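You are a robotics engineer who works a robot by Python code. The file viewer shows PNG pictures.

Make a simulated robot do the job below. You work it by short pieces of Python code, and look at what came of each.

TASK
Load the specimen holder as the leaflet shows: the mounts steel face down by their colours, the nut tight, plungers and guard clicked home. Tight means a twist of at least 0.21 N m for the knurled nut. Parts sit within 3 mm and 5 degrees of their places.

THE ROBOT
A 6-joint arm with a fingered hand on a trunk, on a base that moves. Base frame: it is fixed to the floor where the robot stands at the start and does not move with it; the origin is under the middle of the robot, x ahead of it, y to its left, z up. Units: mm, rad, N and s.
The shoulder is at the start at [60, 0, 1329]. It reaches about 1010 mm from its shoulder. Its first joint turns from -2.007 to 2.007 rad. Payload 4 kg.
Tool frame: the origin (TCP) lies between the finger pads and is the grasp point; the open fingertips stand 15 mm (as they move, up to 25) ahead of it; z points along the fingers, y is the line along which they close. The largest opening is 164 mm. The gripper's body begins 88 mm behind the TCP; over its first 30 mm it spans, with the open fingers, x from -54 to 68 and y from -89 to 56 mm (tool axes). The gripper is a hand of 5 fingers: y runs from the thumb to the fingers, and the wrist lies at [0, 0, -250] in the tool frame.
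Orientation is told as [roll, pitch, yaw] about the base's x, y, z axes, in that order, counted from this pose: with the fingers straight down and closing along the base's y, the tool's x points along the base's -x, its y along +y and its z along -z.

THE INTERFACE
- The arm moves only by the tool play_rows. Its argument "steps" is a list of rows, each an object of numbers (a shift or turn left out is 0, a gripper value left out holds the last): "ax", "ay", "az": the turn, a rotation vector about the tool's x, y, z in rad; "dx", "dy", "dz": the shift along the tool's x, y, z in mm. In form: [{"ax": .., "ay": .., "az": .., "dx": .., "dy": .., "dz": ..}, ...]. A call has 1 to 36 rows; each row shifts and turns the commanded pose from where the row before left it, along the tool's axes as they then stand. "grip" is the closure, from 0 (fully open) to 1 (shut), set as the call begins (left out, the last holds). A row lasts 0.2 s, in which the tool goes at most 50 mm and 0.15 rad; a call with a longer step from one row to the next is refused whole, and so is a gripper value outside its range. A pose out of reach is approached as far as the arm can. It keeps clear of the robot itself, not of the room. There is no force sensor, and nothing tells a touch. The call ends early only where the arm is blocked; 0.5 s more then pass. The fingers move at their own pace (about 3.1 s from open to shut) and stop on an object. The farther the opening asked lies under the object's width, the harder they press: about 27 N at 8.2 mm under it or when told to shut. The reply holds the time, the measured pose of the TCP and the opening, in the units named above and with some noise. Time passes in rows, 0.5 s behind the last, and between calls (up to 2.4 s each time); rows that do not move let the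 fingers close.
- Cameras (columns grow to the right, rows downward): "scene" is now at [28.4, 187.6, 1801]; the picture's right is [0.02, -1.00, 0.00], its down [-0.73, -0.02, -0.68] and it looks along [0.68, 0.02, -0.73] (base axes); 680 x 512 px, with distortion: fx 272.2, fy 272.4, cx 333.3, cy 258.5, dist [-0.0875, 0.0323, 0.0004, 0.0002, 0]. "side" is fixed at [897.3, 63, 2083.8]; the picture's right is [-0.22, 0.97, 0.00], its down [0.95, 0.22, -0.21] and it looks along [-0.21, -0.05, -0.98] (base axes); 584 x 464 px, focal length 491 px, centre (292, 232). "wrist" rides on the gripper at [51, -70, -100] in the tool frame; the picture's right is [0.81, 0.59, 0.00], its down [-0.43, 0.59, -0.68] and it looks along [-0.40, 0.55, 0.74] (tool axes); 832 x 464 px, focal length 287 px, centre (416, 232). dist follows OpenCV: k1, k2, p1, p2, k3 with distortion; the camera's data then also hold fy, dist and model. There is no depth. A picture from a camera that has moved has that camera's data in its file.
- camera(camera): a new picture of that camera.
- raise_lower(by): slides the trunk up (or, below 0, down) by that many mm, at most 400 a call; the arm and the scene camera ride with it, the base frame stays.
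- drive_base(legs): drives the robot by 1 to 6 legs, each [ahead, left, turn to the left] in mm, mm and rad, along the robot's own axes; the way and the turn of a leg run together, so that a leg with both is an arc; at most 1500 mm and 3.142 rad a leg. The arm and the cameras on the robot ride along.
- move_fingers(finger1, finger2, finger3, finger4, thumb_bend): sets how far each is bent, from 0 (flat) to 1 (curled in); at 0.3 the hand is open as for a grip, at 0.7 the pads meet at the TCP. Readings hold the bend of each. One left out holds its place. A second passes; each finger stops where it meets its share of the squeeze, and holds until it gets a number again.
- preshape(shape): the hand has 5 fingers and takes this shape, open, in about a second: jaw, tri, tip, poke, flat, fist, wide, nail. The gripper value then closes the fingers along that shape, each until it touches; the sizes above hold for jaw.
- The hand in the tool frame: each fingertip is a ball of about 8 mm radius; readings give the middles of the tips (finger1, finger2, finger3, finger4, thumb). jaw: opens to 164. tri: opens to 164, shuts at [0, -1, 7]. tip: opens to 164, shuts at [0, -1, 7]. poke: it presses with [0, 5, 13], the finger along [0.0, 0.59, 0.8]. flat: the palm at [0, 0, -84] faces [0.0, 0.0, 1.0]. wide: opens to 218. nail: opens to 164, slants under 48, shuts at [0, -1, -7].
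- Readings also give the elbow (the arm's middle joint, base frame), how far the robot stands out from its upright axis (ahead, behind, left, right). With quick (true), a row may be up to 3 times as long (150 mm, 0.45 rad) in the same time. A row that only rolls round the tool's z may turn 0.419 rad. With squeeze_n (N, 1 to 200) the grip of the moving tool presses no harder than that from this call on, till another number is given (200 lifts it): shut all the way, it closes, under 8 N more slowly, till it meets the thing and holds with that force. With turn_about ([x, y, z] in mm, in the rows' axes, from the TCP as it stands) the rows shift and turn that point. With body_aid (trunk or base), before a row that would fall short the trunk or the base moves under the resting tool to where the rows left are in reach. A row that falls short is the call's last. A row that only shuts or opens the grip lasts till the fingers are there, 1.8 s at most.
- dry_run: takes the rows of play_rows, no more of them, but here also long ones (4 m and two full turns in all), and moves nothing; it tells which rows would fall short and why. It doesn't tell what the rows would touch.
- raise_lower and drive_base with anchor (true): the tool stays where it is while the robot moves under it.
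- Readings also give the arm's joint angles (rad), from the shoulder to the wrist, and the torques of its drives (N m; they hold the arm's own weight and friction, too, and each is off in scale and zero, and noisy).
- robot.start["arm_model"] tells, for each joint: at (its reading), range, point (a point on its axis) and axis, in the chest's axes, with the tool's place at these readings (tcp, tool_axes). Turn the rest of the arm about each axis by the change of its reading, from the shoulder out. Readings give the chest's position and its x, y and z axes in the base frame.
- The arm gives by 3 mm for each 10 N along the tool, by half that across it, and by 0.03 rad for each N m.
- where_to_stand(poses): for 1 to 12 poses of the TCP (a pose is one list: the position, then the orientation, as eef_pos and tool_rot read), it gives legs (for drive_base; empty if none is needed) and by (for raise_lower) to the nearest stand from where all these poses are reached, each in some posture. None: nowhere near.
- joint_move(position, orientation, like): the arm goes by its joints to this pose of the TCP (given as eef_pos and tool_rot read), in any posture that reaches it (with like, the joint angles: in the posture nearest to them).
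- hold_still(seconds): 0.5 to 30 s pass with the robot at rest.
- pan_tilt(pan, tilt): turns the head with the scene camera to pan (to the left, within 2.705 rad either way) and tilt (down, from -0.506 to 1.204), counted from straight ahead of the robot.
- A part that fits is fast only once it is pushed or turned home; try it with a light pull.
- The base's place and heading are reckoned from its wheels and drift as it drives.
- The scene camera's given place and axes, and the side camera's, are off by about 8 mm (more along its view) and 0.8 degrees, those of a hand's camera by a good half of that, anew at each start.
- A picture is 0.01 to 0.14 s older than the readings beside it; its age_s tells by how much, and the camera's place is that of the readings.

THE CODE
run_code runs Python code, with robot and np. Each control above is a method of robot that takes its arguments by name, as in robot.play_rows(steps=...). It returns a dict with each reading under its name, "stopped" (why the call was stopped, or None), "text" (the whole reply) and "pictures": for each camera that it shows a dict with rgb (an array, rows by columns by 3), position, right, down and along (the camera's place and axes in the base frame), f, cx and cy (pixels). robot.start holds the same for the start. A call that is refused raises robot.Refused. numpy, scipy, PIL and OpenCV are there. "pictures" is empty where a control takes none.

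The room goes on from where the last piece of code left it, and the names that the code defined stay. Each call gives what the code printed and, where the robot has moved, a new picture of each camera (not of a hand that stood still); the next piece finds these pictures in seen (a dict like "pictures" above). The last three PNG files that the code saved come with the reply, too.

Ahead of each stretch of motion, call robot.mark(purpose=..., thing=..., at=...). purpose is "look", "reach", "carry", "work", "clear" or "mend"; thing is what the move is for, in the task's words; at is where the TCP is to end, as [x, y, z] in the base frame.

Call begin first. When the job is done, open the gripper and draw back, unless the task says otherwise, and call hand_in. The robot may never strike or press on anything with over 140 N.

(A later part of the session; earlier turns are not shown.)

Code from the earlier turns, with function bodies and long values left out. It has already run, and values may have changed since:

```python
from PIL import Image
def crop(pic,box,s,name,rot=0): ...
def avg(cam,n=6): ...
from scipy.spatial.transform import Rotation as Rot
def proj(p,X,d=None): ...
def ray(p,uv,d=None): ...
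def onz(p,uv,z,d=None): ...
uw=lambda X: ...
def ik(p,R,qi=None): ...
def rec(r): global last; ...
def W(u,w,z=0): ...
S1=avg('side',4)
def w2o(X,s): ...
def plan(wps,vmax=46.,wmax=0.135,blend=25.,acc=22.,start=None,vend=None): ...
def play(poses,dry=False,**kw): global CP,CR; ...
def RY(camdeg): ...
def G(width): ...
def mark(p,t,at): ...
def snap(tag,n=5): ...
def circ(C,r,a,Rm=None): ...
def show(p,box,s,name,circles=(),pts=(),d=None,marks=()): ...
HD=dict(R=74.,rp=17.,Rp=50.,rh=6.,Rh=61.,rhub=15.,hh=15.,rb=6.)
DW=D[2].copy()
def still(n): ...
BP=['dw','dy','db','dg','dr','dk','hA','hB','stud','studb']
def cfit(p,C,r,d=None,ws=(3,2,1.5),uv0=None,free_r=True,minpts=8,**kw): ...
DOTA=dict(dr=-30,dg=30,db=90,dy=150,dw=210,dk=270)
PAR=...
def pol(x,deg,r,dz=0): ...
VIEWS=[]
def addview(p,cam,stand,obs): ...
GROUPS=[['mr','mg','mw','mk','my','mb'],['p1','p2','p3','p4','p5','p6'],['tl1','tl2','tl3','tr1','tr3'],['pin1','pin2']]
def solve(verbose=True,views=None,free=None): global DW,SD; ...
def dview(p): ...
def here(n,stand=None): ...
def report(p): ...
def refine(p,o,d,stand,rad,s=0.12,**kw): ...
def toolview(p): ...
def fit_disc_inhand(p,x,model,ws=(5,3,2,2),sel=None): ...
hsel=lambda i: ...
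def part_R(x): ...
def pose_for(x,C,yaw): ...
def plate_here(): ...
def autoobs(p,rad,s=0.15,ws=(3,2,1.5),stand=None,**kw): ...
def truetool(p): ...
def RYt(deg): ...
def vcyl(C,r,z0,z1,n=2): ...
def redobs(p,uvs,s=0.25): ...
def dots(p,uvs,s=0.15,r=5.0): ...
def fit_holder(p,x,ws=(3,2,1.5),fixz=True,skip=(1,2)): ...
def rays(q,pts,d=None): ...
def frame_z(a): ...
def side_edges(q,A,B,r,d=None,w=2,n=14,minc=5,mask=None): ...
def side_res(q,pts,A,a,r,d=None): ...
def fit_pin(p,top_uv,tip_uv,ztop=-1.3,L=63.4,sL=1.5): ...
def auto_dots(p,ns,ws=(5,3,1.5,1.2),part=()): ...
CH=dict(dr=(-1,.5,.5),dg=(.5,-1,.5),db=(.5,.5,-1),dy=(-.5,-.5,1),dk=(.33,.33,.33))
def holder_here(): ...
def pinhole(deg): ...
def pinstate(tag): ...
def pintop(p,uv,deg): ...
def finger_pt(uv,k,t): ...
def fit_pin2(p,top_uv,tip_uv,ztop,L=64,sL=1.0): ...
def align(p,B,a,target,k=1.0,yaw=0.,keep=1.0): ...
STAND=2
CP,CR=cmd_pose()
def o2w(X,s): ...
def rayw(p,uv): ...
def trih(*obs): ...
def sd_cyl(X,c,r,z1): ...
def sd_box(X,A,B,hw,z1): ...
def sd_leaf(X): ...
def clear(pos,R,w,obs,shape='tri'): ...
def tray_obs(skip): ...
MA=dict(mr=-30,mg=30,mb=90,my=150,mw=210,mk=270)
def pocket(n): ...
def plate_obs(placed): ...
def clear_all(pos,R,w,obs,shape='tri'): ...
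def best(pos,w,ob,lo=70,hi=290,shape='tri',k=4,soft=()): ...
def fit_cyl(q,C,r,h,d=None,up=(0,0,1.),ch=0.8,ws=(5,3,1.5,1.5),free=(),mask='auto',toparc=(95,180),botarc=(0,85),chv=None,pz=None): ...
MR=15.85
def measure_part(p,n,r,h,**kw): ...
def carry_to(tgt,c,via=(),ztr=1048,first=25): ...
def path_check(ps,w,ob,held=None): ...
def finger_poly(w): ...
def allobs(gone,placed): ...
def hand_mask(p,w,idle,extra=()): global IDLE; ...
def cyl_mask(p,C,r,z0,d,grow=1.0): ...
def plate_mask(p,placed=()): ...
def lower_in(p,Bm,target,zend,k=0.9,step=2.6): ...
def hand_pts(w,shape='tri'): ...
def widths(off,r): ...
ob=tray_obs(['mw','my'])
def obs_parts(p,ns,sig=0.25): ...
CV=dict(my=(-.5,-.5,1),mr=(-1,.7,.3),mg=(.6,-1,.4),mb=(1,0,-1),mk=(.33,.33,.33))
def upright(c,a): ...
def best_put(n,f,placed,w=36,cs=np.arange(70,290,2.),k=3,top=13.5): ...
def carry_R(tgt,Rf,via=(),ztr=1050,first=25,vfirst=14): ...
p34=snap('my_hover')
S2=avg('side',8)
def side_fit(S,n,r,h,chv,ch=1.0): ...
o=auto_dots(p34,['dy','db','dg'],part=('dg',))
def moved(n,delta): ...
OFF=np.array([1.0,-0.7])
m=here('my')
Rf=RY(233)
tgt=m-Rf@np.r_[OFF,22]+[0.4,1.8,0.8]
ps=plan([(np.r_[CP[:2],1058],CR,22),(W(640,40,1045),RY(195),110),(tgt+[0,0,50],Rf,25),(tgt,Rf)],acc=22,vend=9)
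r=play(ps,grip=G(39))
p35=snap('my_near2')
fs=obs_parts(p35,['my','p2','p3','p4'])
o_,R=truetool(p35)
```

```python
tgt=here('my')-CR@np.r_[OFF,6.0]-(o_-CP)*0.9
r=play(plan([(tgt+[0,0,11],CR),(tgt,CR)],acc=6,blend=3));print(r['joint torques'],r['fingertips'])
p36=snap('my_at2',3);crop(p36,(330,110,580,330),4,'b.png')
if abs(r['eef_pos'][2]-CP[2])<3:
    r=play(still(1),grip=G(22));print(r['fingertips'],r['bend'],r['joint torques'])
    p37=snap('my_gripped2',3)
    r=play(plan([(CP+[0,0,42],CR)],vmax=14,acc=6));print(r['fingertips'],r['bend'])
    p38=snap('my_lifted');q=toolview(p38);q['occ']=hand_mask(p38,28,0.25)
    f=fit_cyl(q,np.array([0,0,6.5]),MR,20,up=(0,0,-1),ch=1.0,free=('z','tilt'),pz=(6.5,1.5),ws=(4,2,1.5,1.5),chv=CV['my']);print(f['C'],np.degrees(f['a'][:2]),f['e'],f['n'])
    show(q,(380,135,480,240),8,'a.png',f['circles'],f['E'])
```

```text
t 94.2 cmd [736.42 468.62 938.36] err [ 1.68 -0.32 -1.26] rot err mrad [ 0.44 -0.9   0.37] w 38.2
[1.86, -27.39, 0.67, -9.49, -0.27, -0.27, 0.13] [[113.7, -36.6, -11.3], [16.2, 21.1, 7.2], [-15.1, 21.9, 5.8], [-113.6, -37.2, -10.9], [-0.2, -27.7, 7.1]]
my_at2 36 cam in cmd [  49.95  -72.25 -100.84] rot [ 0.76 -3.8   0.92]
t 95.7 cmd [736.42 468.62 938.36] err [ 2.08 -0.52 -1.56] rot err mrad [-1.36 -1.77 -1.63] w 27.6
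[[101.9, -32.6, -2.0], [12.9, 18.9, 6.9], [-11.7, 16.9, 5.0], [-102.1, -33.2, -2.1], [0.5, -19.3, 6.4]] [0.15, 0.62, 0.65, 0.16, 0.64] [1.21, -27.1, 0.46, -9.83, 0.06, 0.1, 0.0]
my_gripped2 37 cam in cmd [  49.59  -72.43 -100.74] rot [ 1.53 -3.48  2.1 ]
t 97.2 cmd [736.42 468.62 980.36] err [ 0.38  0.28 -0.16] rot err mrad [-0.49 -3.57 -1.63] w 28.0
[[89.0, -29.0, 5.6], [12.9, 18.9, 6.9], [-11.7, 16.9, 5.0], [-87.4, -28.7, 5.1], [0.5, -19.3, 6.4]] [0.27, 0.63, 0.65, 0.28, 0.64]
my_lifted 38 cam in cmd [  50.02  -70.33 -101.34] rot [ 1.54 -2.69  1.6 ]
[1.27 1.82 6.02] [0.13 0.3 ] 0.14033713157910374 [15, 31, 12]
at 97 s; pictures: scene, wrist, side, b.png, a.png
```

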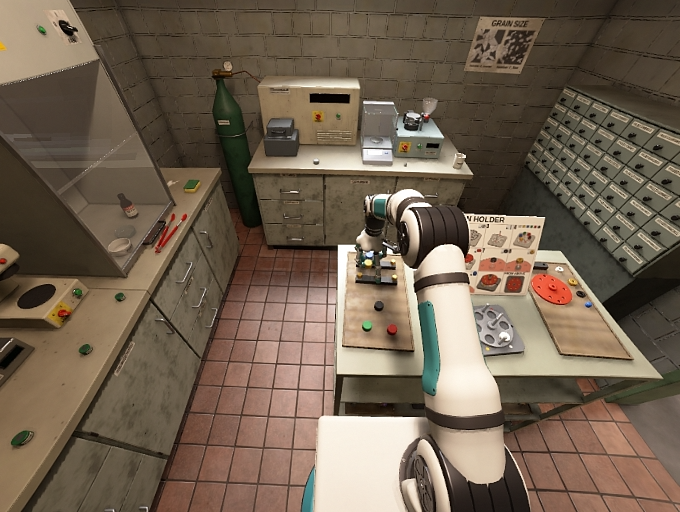

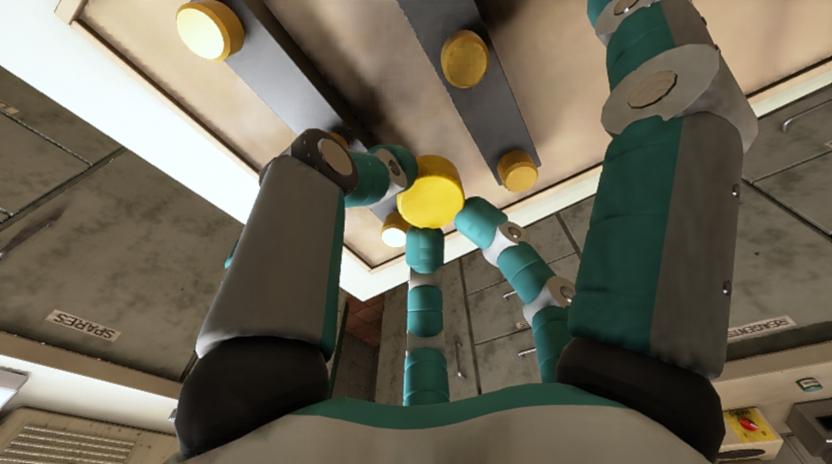

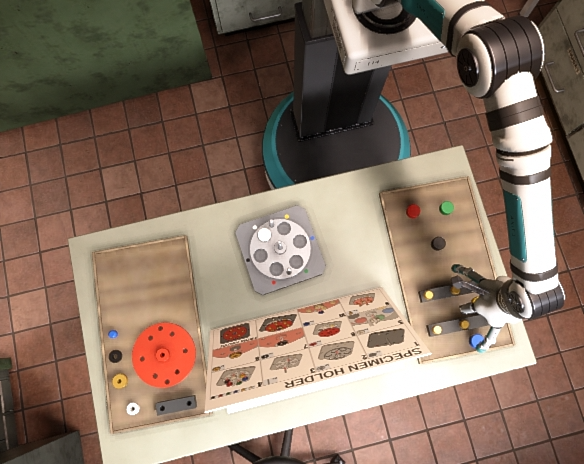

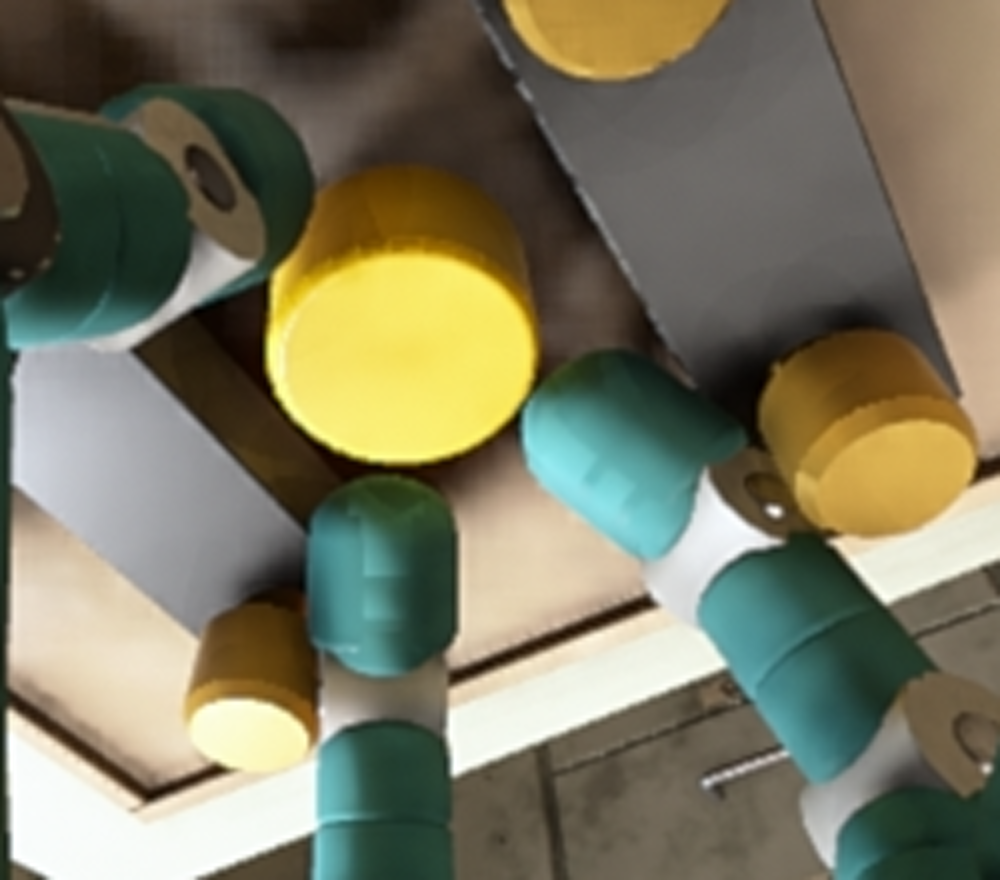

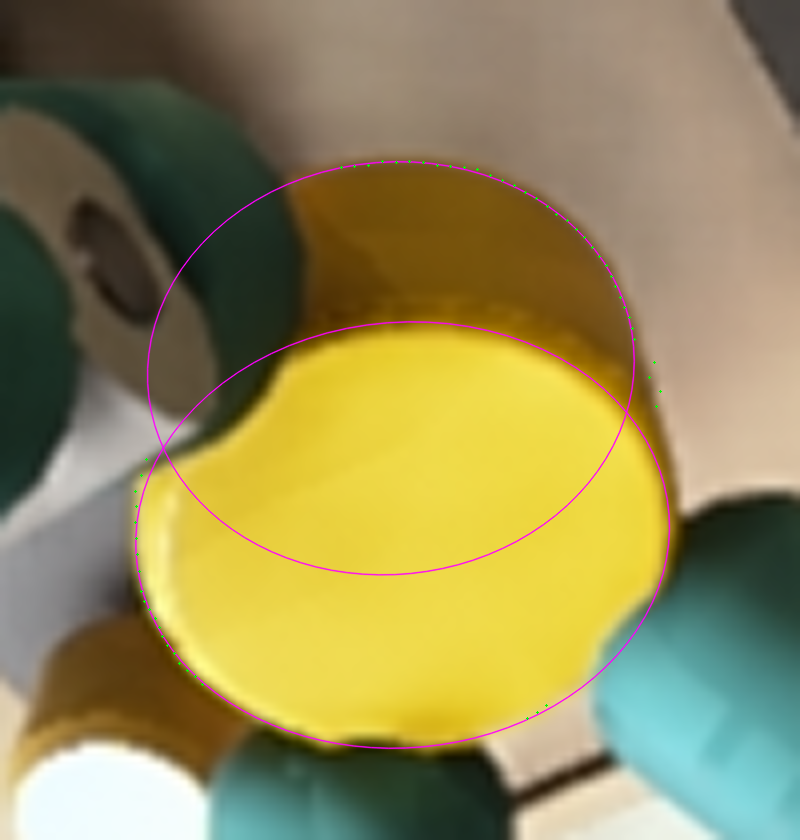

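```python
IDLE=0.28;FY=f
best_put('my',f,['mw'],top=15.5)
def carry2(tgt,Rf,via,ztr=1054,first=0):
    up=plan([(CP+[0,0,first],CR)],vmax=14,acc=7,vend=40) if first else [(CP,CR)]
    wps=[(np.r_[CP[:2],min(ztr,up[-1][0][2]+35)],CR,25)]+list(via)+[(np.r_[tgt[:2],ztr+8],Rf,22),(tgt,Rf)]
    return (up if first else [])+plan(wps,start=up[-1],acc=22,vend=11)
def hover_measure(n,f0,placed,tag=None):
    p=snap(tag or n+'_hover');hm=hand_mask(p,29,max(last['bend'][0],last['bend'][3]));q=toolview(p);q['occ']=hm
    f=fit_cyl(q,f0['C'],MR,20,up=(0,0,-1),ch=1.0,free=('z','tilt'),pz=(f0['C'][2],1.0),ws=(3,2,1.5,1.5),chv=CV.get(n));print('in hand',f['C'],np.degrees(f['a'][:2]),round(f['e'],2),f['n'])
    blocked=hm|cyl_mask(q,f['C']+[0,0,20],16,f['C'][2],DW);o={}
    p['view']=dict(nz='zero');PAR['zero']=np.zeros(6);blocked=blocked|plate_mask(p,placed);del p['view'],PAR['zero']
    for k in DOTA:
        X=here(k);uv=proj(p,circ(X,5,np.linspace(0,6.28,16)),DW).astype(int)
        if uv.min()<2 or uv[:,0].max()>829 or uv[:,1].max()>400: continue
        hid=blocked[uv[:,1],uv[:,0]].mean()
        if hid>0.45: continue
        g=cfit(p,X,5.0,mask=blocked,free_r=False,ws=(6,3,1.5,1.2),ch=CH.get(k),sign=1 if k in CH else 0)
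        if g and g[4]<0.3: o[k]=(*g[2],0.15 if (hid==0 and len(g[3])>=0.9*np.clip(5*287/np.linalg.norm(p['position']-X)*4,16,200)) else 0.4)
    addview(p,'DW',STAND,o);solve(False);report(p)
    p['occ']=blocked
    o_,R=truetool(p);Bm=f['C']-f['a']*20;print('err',pocket(n)-(o_+R@Bm),'true-cmd',o_-CP,'lean',np.degrees((R@f['a'])[:2]))
    x1,h,E=fit_holder(p,holder_here(),fixz=True,skip=(1,2,3,4),ws=(2,1.5));print('pocket by holder fit - model',pol(x1,MA[n],HD['Rp'])-pocket(n))
    show(p,(260,40,620,320),4,'a.png',[(pocket(k),17.1) for k in MA]+[(o_+R@c[0],c[1],R@c[2]) for c in f['circles']],marks=[here(k) for k in BP],d=dview(p))
    return p,f,Bm
Rf=RY(124);tgt=pocket('my')+[0,0,20+4.5]-Rf@FY['C']
ps=carry2(tgt,Rf,via=[(W(640,30,1045),RY(175),110)])
path_check(ps,30,allobs(['mw','my'],['mw']),held=(16,27))
mark('carry','yellow mount',pocket('my')+[0,0,21])
r=play(ps);print(r['fingertips'],r['bend'])
pp_,f,Bm=hover_measure('my',FY,['mw'])
```

```text
c 128.0 [('mw', 3.9), ('hub', 4.7), ('stud', 11.0), ('hA', 15.8)]
   c 266.0 [('mw', 2.9), ('hub', 3.8), ('stud', 12.0), ('hA', 17.4)]
   c 174.0 [('hub', -1.9), ('hA', -0.5), ('stud', -0.3), ('mw', 19.7)]
21 rows; least clearances [('hA', (7.7, 19)), ('Pmw', (8.0, 21)), ('hub', (10.9, 21)), ('stud', (13.9, 20)), ('p6', (19.8, 1)), ('p3', (21.4, 1))]
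t 102.4 cmd [650.72  -4.71 961.18] err [-0.72 -1.19 -1.38] rot err mrad [-2.98 -0.36  0.78] w 27.0
[[89.0, -29.0, 5.6], [12.9, 18.9, 6.9], [-11.2, 16.6, 5.2], [-88.8, -28.0, 5.9], [0.3, -20.4, 7.5]] [0.27, 0.63, 0.64, 0.28, 0.64]
my_hover 39 cam in cmd [ 50.44 -69.24 -98.92] rot [-1.13 -7.91 -0.68]
in hand [2.29 2.09 6.05] [0.48 0.26] 0.14 [15, 32, 10]
my_hover {'db': (-0.0, -0.0), 'dy': (-0.0, -0.0)} (array([-0.44, -0.74, -0.21]), array([ 0.38, -0.23, -0.12]))
err [ 0.14 -0.86 -2.66] true-cmd [ 0.03  0.07 -2.19] lean [0.16 0.85]
pocket by holder fit - model [-0.43  0.79  0.  ]
at 102 s; pictures: scene, wrist, side, a.png
```

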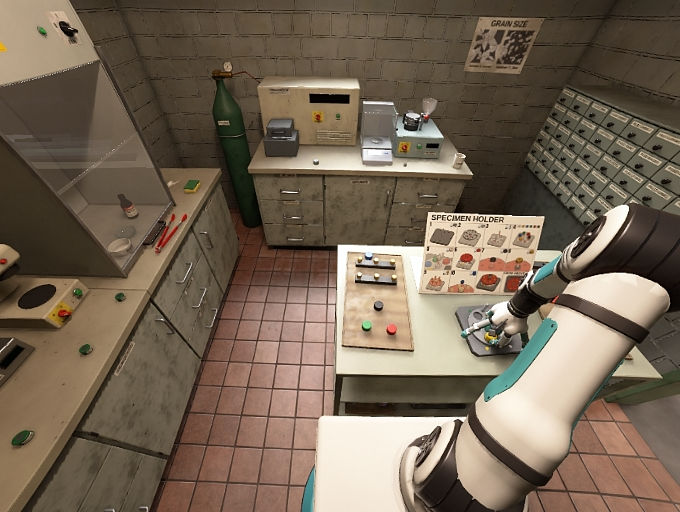

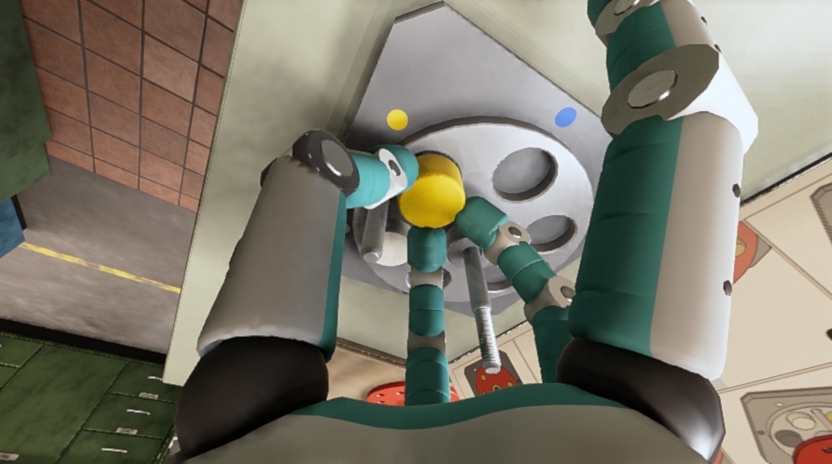

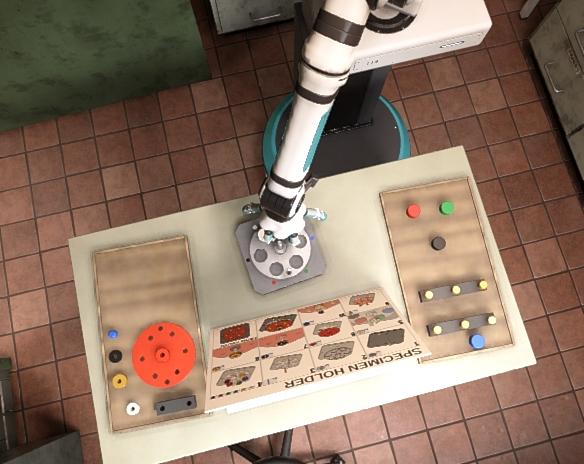

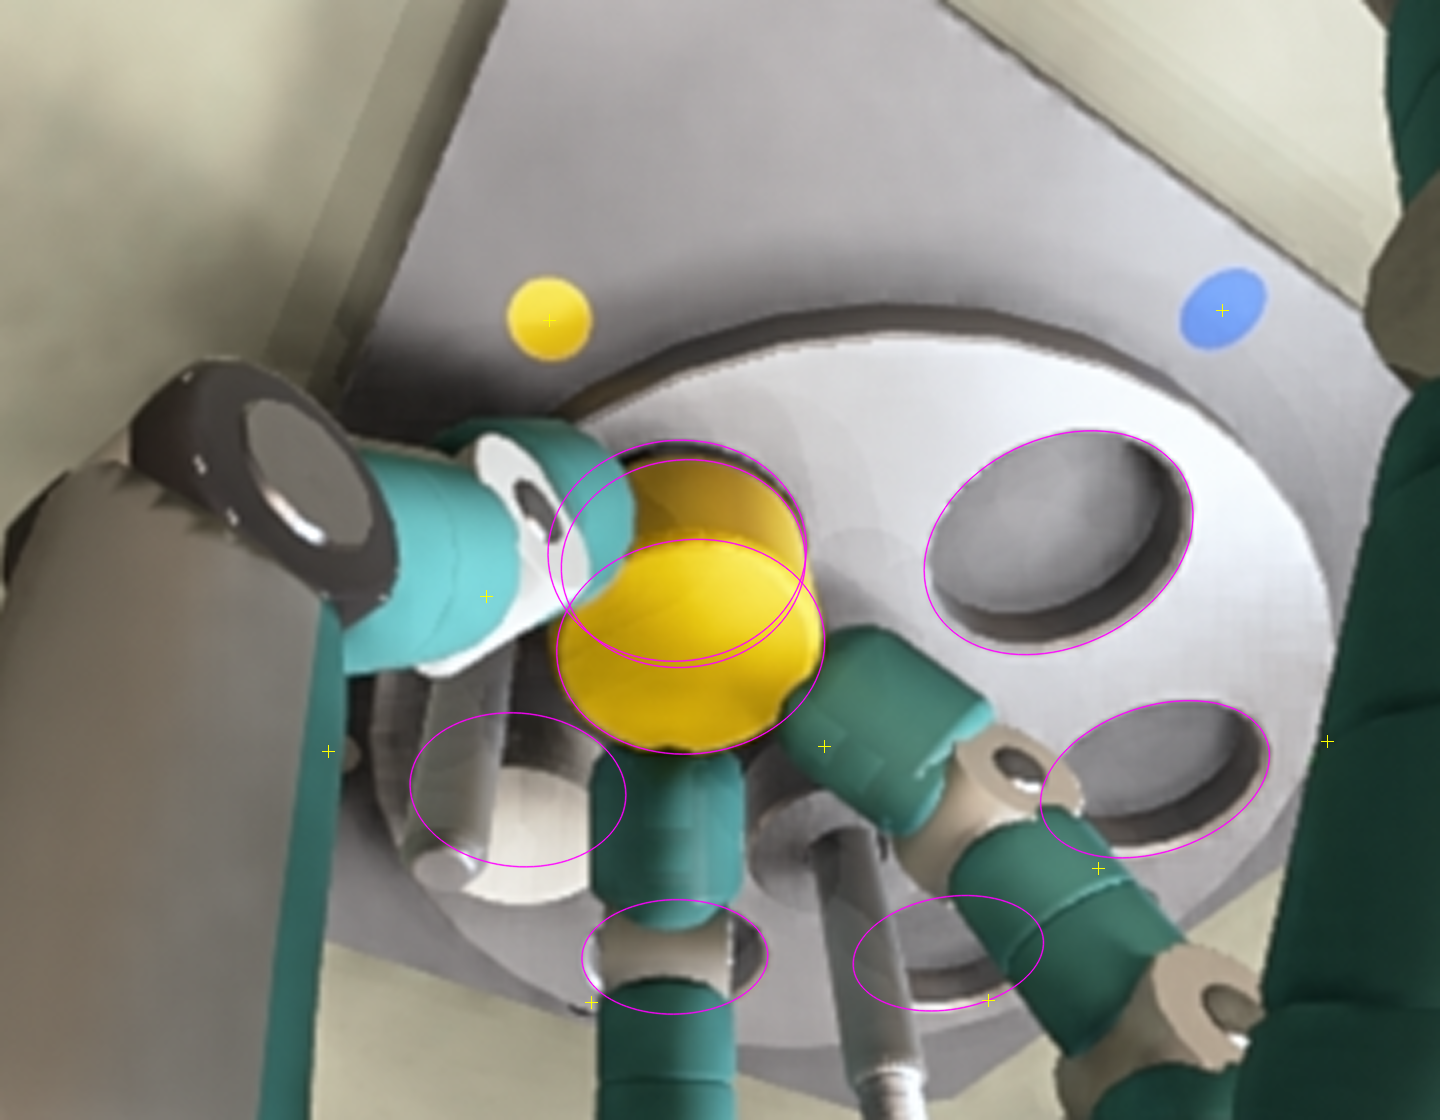

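```python
def insert_mount(n,p,f,Bm,adj=(0,0),zrel=21.0):
    tq=np.array(last['joint torques']);dz0=last['eef_pos'][2]-CP[2]
    r=lower_in(p,Bm,pocket(n)+np.r_[adj,0],pocket(n)[2]+zrel)
    p2=snap(n+'_in',3);q=toolview(p2);q['occ']=hand_mask(p2,27,0.28)
    g=fit_cyl(q,f['C'],MR,20,up=f['a'],ch=1.0,ws=(4,2,1.5),botarc=(0,0),chv=CV.get(n))
    print('torque change',np.array(r['joint torques'])-tq,'z err change',r['eef_pos'][2]-CP[2]-dz0,'in hand shift px',np.array(g['uv'])-f['uv'],r['fingertips'])
    crop(p2,(340,100,530,270),5,'b.png')
    return np.abs(np.array(g['uv'])-f['uv']).max()<2.5 and abs(r['joint torques'][1]-tq[1])<3
def release_mount(n,w=38):
    mark('clear',NAME[n],np.r_[CP[:2],1050])
    r=play(still(1)+[(CP+[0,0,1],CR)],grip=G(w))
    p=snap(n+'_released');p['occ']=hand_mask(p,w,0.)
    o=auto_dots(p,[k for k in pp_['view']['obs'] if k in DOTA]);addview(p,'DW',STAND,o);solve(False)
    g=fit_cyl(p,pocket(n)+[0,0,10],MR,20,d=dview(p),ch=1.0,ws=(4,2,1.5),botarc=(0,0),chv=CV.get(n),free=('z',),pz=(pocket(n)[2]+10,3))
    c,v=ray(p,g['uv'],dview(p));h=pocket(n);t=np.linalg.lstsq(v[:2,None],h[:2]-c[:2],rcond=None)[0][0];print('top over holder',(c+v*t-h))
    show(p,(340,100,530,270),5,'a.png',[(pocket(n)+[0,0,9],MR)],d=dview(p))
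NAME=dict(mw='white mount',my='yellow mount',mb='blue mount',mg='green mount',mr='red mount',mk='black mount')
if insert_mount('my',pp_,f,Bm,adj=(-0.2,0.4)): release_mount('my')
```

```text
t 103.7 cmd [650.66  -5.12 953.46] err [ 1.14 -1.08 -0.36] rot err mrad [-2.98 -0.36 -1.22] w 27.0
my_in 40 cam in cmd [ 50.73 -68.23 -98.84] rot [ 0.07 -6.07 -0.1 ]
torque change [-1.35  0.4  -0.12  1.93  0.25  0.07  0.03] z err change 1.0214140920246564 in hand shift px [-0.93  1.32] [[89.0, -29.0, 5.6], [12.0, 18.6, 6.4], [-11.8, 17.4, 5.8], [-88.8, -28.0, 5.9], [0.3, -20.4, 7.5]]
t 105.4 cmd [650.66  -5.12 954.46] err [ 1.64 -1.08 -1.26] rot err mrad [-2.98 -0.36 -1.22] w 36.7
my_released 41 cam in cmd [ 50.67 -67.74 -98.04] rot [ 0.44 -5.81 -0.13]
top over holder [0.26 0.57 9.39]
at 105 s; pictures: scene, wrist, side, b.png, a.png
```

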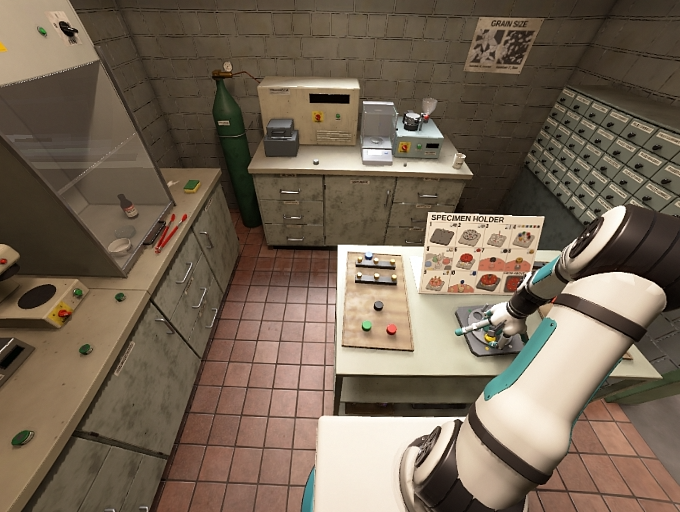

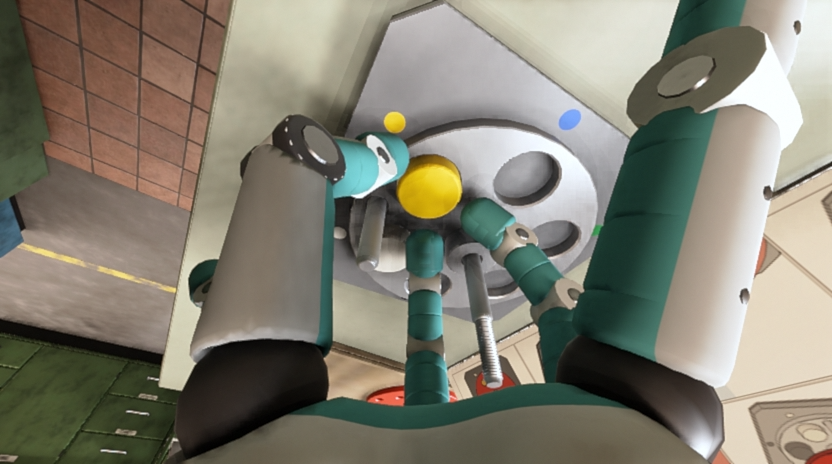

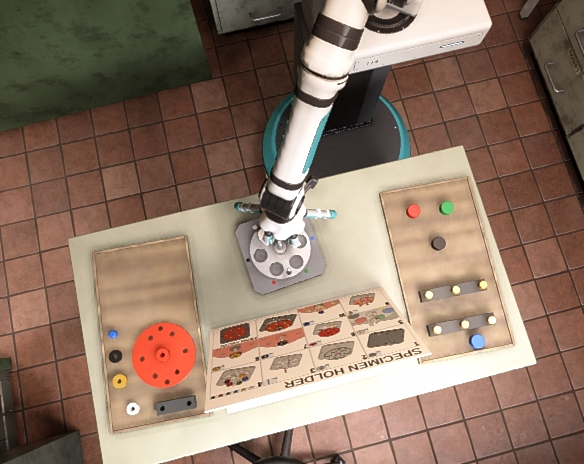

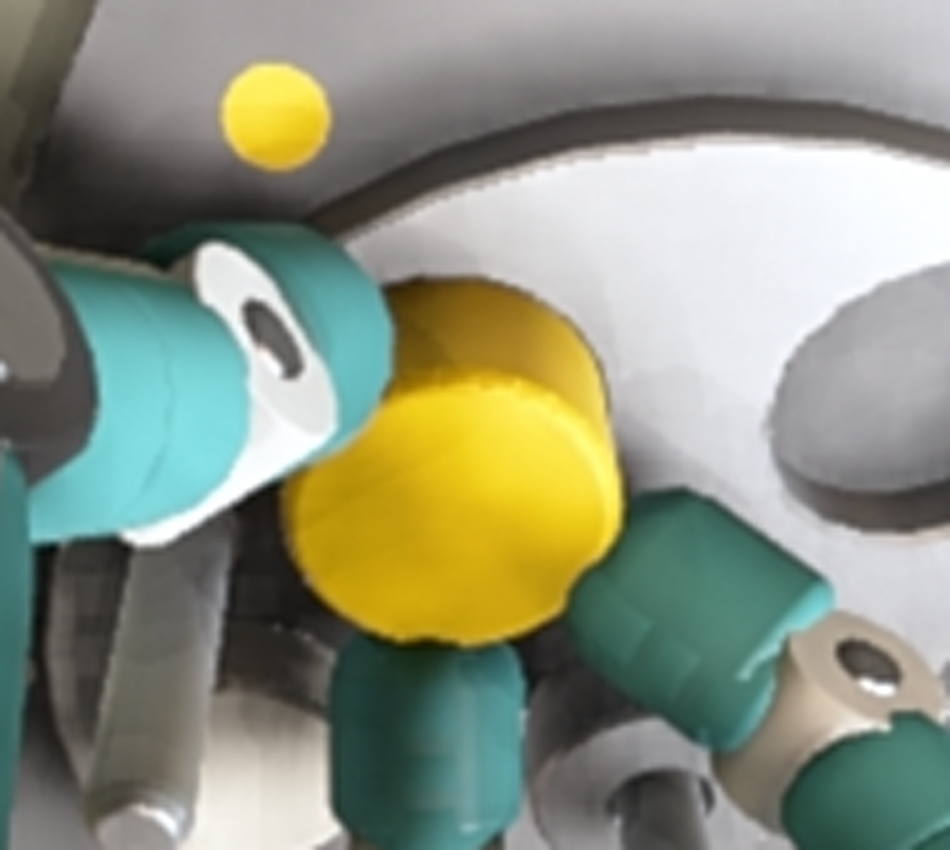

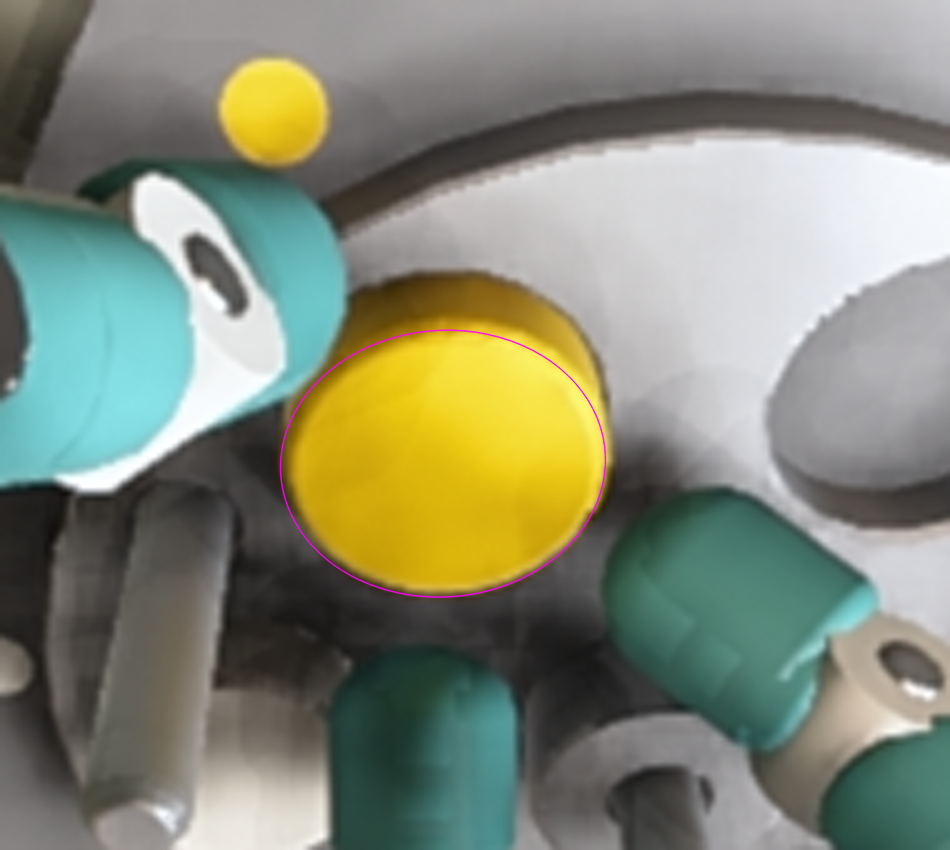

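```python
ob=tray_obs(['mw','my','mb'])
for n in ['p1','p2','p3','p4','p5','p6']: ob[n]=lambda X,c=here(n):sd_cyl(X,c,9.5,c[2]-0.7)
def lean(R,deg,bearing=0.):
    ax=W(np.sin(np.radians(bearing)),-np.cos(np.radians(bearing)));return Rot.from_rotvec(ax*np.radians(deg)).as_matrix()@R
chest=np.array(last['chest position']);CA=np.array(last['chest axes']).T
def ikw(p,R): return ik(CA.T@(p-chest),CA.T@R,last['joint angles'])
print(uw(here('mb')),uw(chest),uw(lean(RY(200),3)[:,2]))
for tl in (0,1,1.5,2,3):
    for z in (6,40,80):
        q_,e=ikw(here('mb')+[0,0,z],lean(RY(200),tl,3));print(tl,z,round(e,1),round(q_[3],2),round(q_[5],2),end=' | ')
    print()
for tl in (1.5,2.5):
    res_=[]
    for c in np.arange(30,320,2.):
        Rr_=lean(RY(c),tl,3);pos=here('mb')-Rr_@[0,0,6.];v=[]
        for IDLE,w in ((0,39),(0.08,33),(0.16,32)):
            d=clear_all(pos,Rr_,w,ob);n=min(d,key=d.get);v.append((d[n],n))
        res_.append((min(v)[0],c,v))
    for x in sorted(res_,reverse=True)[:5]: print(tl,x)
IDLE=0.
```

```text
[949.71  68.19 931.36] [ 141.72   25.74 1257.7 ] [ 0.05  0.   -1.  ]
0 6 0.0 0.49 1.25 | 0 40 0.0 0.53 1.28 | 0 80 0.0 0.54 1.32 | 
1 6 0.0 0.56 1.2 | 1 40 0.0 0.59 1.23 | 1 80 0.0 0.61 1.28 | 
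1.5 6 0.0 0.59 1.17 | 1.5 40 0.0 0.62 1.21 | 1.5 80 0.0 0.63 1.25 | 
2 6 0.0 0.62 1.15 | 2 40 0.0 0.65 1.18 | 2 80 0.0 0.66 1.23 | 
3 6 0.0 0.67 1.11 | 3 40 0.0 0.7 1.14 | 3 80 0.0 0.71 1.19 | 
1.5 (-1.4, np.float64(202.0), [(1.6, 'p3'), (-1.4, 'rack1'), (-0.9, 'rack1')])
1.5 (-1.4, np.float64(58.0), [(1.6, 'p3'), (-1.4, 'rack1'), (-0.9, 'rack1')])
1.5 (-1.5, np.float64(204.0), [(3.4, 'rack1'), (-1.5, 'rack1'), (-1.5, 'rack1')])
1.5 (-1.5, np.float64(60.0), [(3.4, 'rack1'), (-1.5, 'rack1'), (-1.5, 'rack1')])
1.5 (-1.8, np.float64(200.0), [(-1.8, 'p3'), (-1.3, 'rack1'), (-0.2, 'rack1')])
2.5 (-2.9, np.float64(232.0), [(-2.9, 'p6'), (-1.0, 'p6'), (-0.7, 'p6')])
2.5 (-2.9, np.float64(88.0), [(-2.9, 'p6'), (-1.0, 'p6'), (-0.7, 'p6')])
2.5 (-3.1, np.float64(230.0), [(-3.1, 'p2'), (-1.8, 'rack1'), (0.2, 'p6')])
2.5 (-3.1, np.float64(200.0), [(-1.8, 'p3'), (-3.1, 'rack1'), (-0.6, 'rack1')])
2.5 (-3.1, np.float64(86.0), [(-3.1, 'p2'), (-1.8, 'rack1'), (0.2, 'p6')])
at 105 s; pictures: none, as the robot has not moved
```

```python
import inspect
placed=['mw','my'];gone=['mw','my']
B=here('mb');print(B,uw(B))
ob=tray_obs(gone+['mb'])
for idle in (0,0.16,0.28):
    IDLE=idle;print('idle',idle);best(B+[0,0,6],38 if idle<0.1 else 31,ob)
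IDLE=0
for c in (196,200,204,208):
    for idle,w in ((0,39),(0.16,31),(0.28,29)):
        IDLE=idle;print(c,idle,sorted(clear_all(B+[0,0,6],RY(c),w,ob).items(),key=lambda t:t[1])[:4])
IDLE=0
cb=202
wps=[(np.r_[CP[:2],1060],CR,20),(W(640,40,1050),RY(165),110),(np.r_[B[:2],1015],RY(cb),35),(B+[0,0,24],RY(cb))]
ps=plan(wps,vend=13);path_check(ps,39,allobs(gone+['mb'],placed));play(ps,dry=True)
play(ps+[(B+[0,0,6],RY(cb))],dry=True)
p=avg('scene',2);Image.fromarray(p['rgb']).save('a.png')
```

```text
[816.4  489.98 931.36] [949.71  68.19 931.36]
idle 0
   c 206.0 [('rack1', 6.4), ('p3', 8.9), ('rack2', 8.9), ('p5', 10.9)]
   c 208.0 [('rack1', 6.4), ('rack2', 9.9), ('p5', 12.3), ('p3', 12.8)]
   c 210.0 [('rack1', 6.4), ('rack2', 11.0), ('p2', 11.7), ('p6', 13.1)]
   c 212.0 [('rack1', 6.4), ('p2', 7.6), ('p6', 11.6), ('rack2', 12.0)]
idle 0.16
   c 196.0 [('rack1', 2.4), ('p5', 3.7), ('rack2', 6.0), ('p3', 6.6)]
   c 84.0 [('p6', 2.2), ('rack1', 2.4), ('p2', 4.5), ('rack2', 6.2)]
   c 228.0 [('p6', 2.2), ('rack1', 2.4), ('p2', 4.5), ('rack2', 6.2)]
   c 106.0 [('rack2', -0.8), ('p6', -0.6), ('rack1', 19.7), ('p5', 25.0)]
idle 0.28
   c 202.0 [('p5', 8.0), ('rack1', 8.5), ('rack2', 8.5), ('p3', 19.4)]
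   c 204.0 [('rack1', 8.0), ('p5', 9.4), ('rack2', 9.4), ('p6', 18.1)]
   c 74.0 [('rack1', 7.6), ('p6', 8.2), ('rack2', 10.5), ('p2', 14.7)]
   c 218.0 [('rack1', 7.6), ('p6', 8.2), ('rack2', 10.5), ('p2', 14.7)]
196 0 [('p3', -6.4), ('p5', 3.3), ('rack2', 3.9), ('rack1', 6.4)]
196 0.16 [('rack1', 2.4), ('p5', 3.7), ('rack2', 6.0), ('p3', 6.6)]
196 0.28 [('p5', 3.9), ('rack2', 6.6), ('rack1', 10.7), ('p3', 16.6)]
200 0 [('p3', -1.9), ('rack2', 5.8), ('p5', 6.4), ('rack1', 6.4)]
200 0.16 [('rack1', 0.9), ('p5', 6.6), ('rack2', 7.7), ('p3', 8.9)]
200 0.28 [('p5', 6.7), ('rack2', 8.2), ('rack1', 9.1), ('p3', 18.0)]
204 0 [('p3', 5.1), ('rack1', 6.4), ('rack2', 7.7), ('p5', 9.4)]
204 0.16 [('rack1', -0.2), ('p5', 9.4), ('rack2', 9.4), ('p3', 13.1)]
204 0.28 [('rack1', 8.0), ('p5', 9.5), ('rack2', 9.9), ('p6', 18.2)]
208 0 [('rack1', 6.4), ('rack2', 9.8), ('p5', 12.3), ('p3', 12.8)]
208 0.16 [('rack1', -0.8), ('rack2', 11.2), ('p5', 12.3), ('p6', 15.2)]
208 0.28 [('rack1', 7.3), ('rack2', 11.6), ('p5', 12.3), ('p6', 15.4)]
20 rows; least clearances [('Pmy', (2.4, 1)), ('Pmw', (4.6, 1)), ('p3', (6.9, 20)), ('hub', (8.9, 1)), ('p5', (9.5, 20)), ('hA', (14.3, 1))]
20 every row is in reach

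21 every row is in reach
at 105 s; pictures: scene, wrist, side, a.png
```

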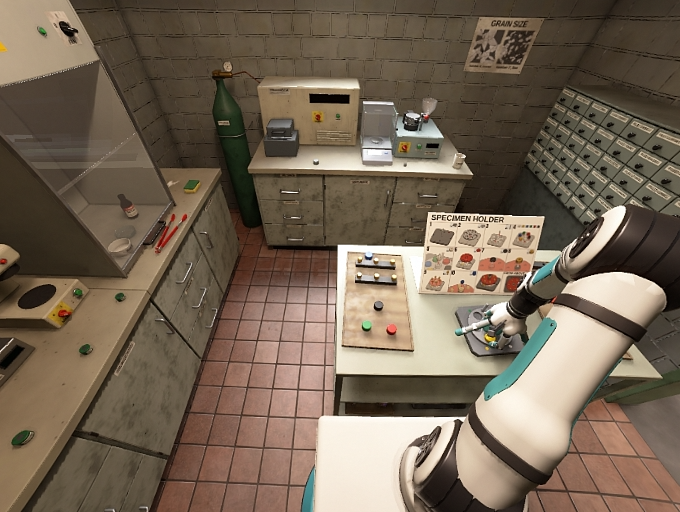

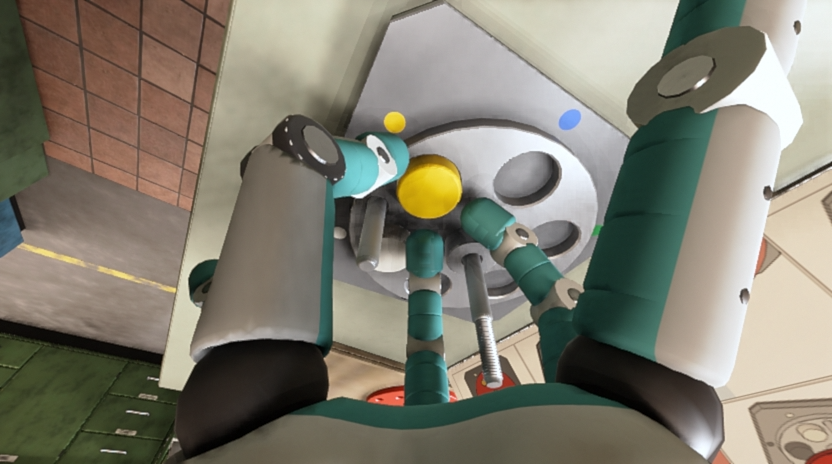

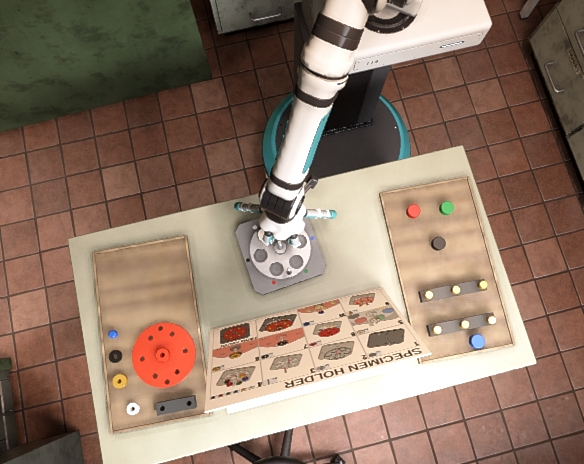

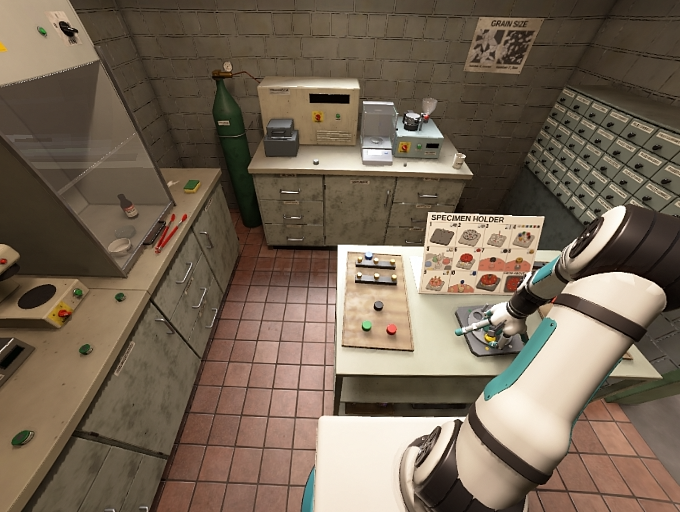

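```python
cb=204
up=plan([(CP+[0,0,22],CR)],vmax=16,acc=9,vend=40)
wps=[(np.r_[CP[:2],1062],CR,20),(W(640,40,1050),RY(165),110),(np.r_[B[:2],1020],RY(cb),35),(B+[0,0,25],RY(cb))]
ps=up+plan(wps,start=up[-1],vend=13);path_check(ps,39,allobs(gone+['mb'],placed))
mark('reach','blue mount',B+[0,0,6])
r=play(ps,grip=G(39))
p=snap('mb_above');p['occ']=hand_mask(p,39,0.)
fs=obs_parts(p,['mb','p1','p2','p3','p4','p5','p6','mk']);solve(False);report(p)
o_,R=truetool(p);print('true-cmd',o_-CP,'mount - true',here('mb')-o_, r['joint angles'] if 'joint angles' in r else r.keys())
show(p,(200,0,680,400),2,'a.png',[c for f in fs.values() for c in f['circles']],d=DW)
```

```text
23 rows; least clearances [('Pmy', (0.5, 1)), ('Pmw', (3.0, 1)), ('hub', (7.7, 1)), ('p3', (10.2, 23)), ('p5', (10.9, 23)), ('hA', (14.3, 1))]
t 111.3 cmd [816.4  489.98 956.36] err [-1.3  -0.38  2.04] rot err mrad [-0.11 -2.   -0.49] w 36.7
mb_above 42 cam in cmd [  50.67  -71.09 -102.74] rot [ 0.36 -3.87  0.63]
mb_above {'mb': (-0.1, -0.0), 'p5': (-0.0, 0.0), 'p6': (0.1, -0.1)} (array([-0.26, -0.22, -0.79]), array([ 0.26,  0.15, -0.6 ]))
true-cmd [-0.9  -1.86  2.11] mount - true [  0.14   2.08 -27.27] [-0.063, 1.335, 0.0, 0.565, 0.0, 1.239, -0.993]
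at 111 s; pictures: scene, wrist, side, a.png
```

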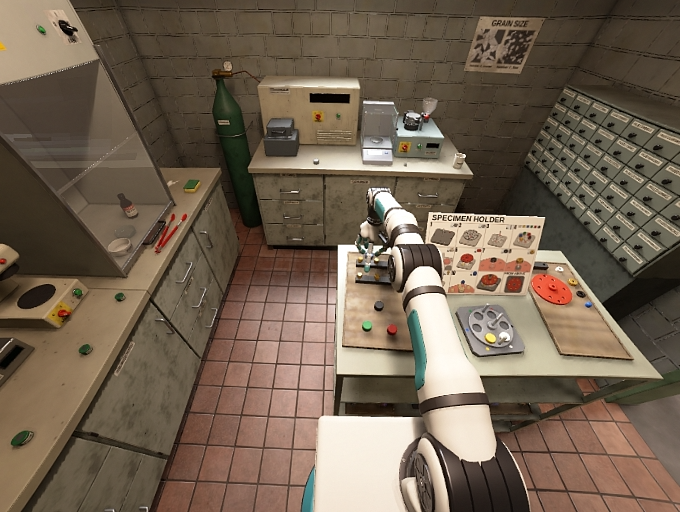

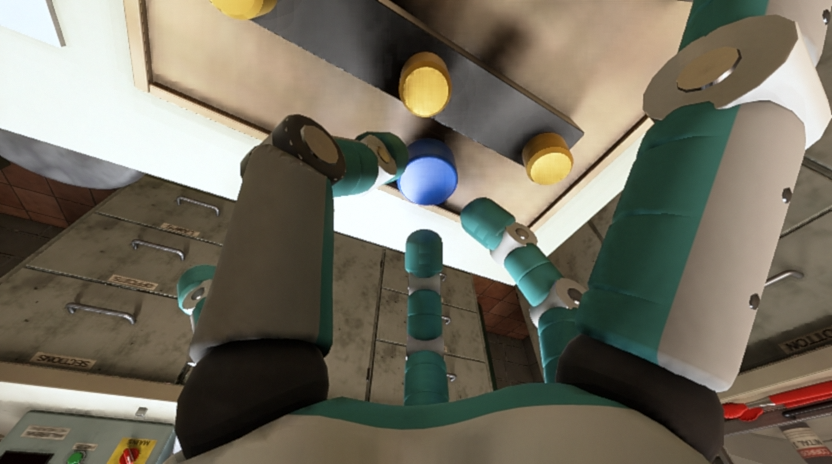

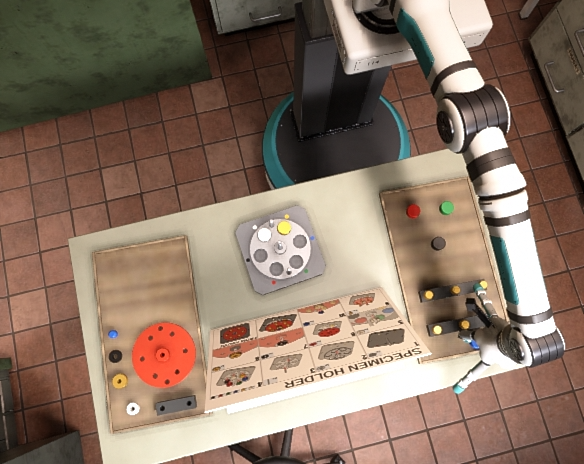

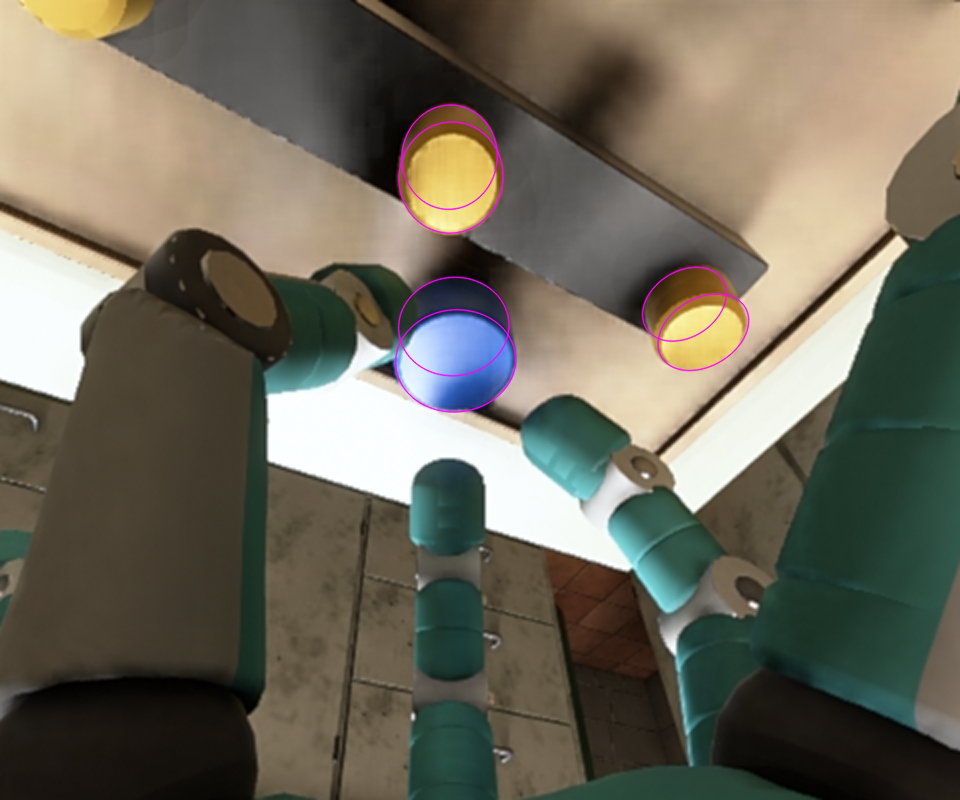

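```python
crop(p,(100,0,330,200),4,'a.png');crop(p,(440,100,680,280),4,'b.png')
for uv in [(150,88),(250,140),(138,92),(240,150),(480,215),(535,225),(600,160)]:
    print(uv,[np.round(uw(onz(p,uv,z,dview(p)))[:2],1).tolist() for z in (911,916,921)])
print(r['fingertips'],r['bend'])
```

```text
(150, 88) [[966.4, -71.3], [963.3, -67.9], [960.2, -64.6]]
(250, 140) [[975.2, -25.8], [971.8, -24.0], [968.4, -22.1]]
(138, 92) [[970.9, -77.0], [967.6, -73.4], [964.4, -69.9]]
(240, 150) [[983.8, -30.7], [980.2, -28.7], [976.5, -26.7]]
(480, 215) [[969.5, 118.0], [966.3, 115.0], [963.1, 112.0]]
(535, 225) [[961.7, 157.7], [958.8, 153.4], [955.8, 149.1]]
(600, 160) [[906.7, 158.8], [905.6, 154.4], [904.5, 150.1]]
[[113.0, -37.4, -11.3], [16.4, 22.2, 7.1], [-16.6, 21.9, 6.7], [-112.2, -36.3, -10.9], [-0.3, -27.1, 6.5]] [0.0, 0.61, 0.61, 0.0, 0.61]
at 111 s; pictures: a.png, b.png
```

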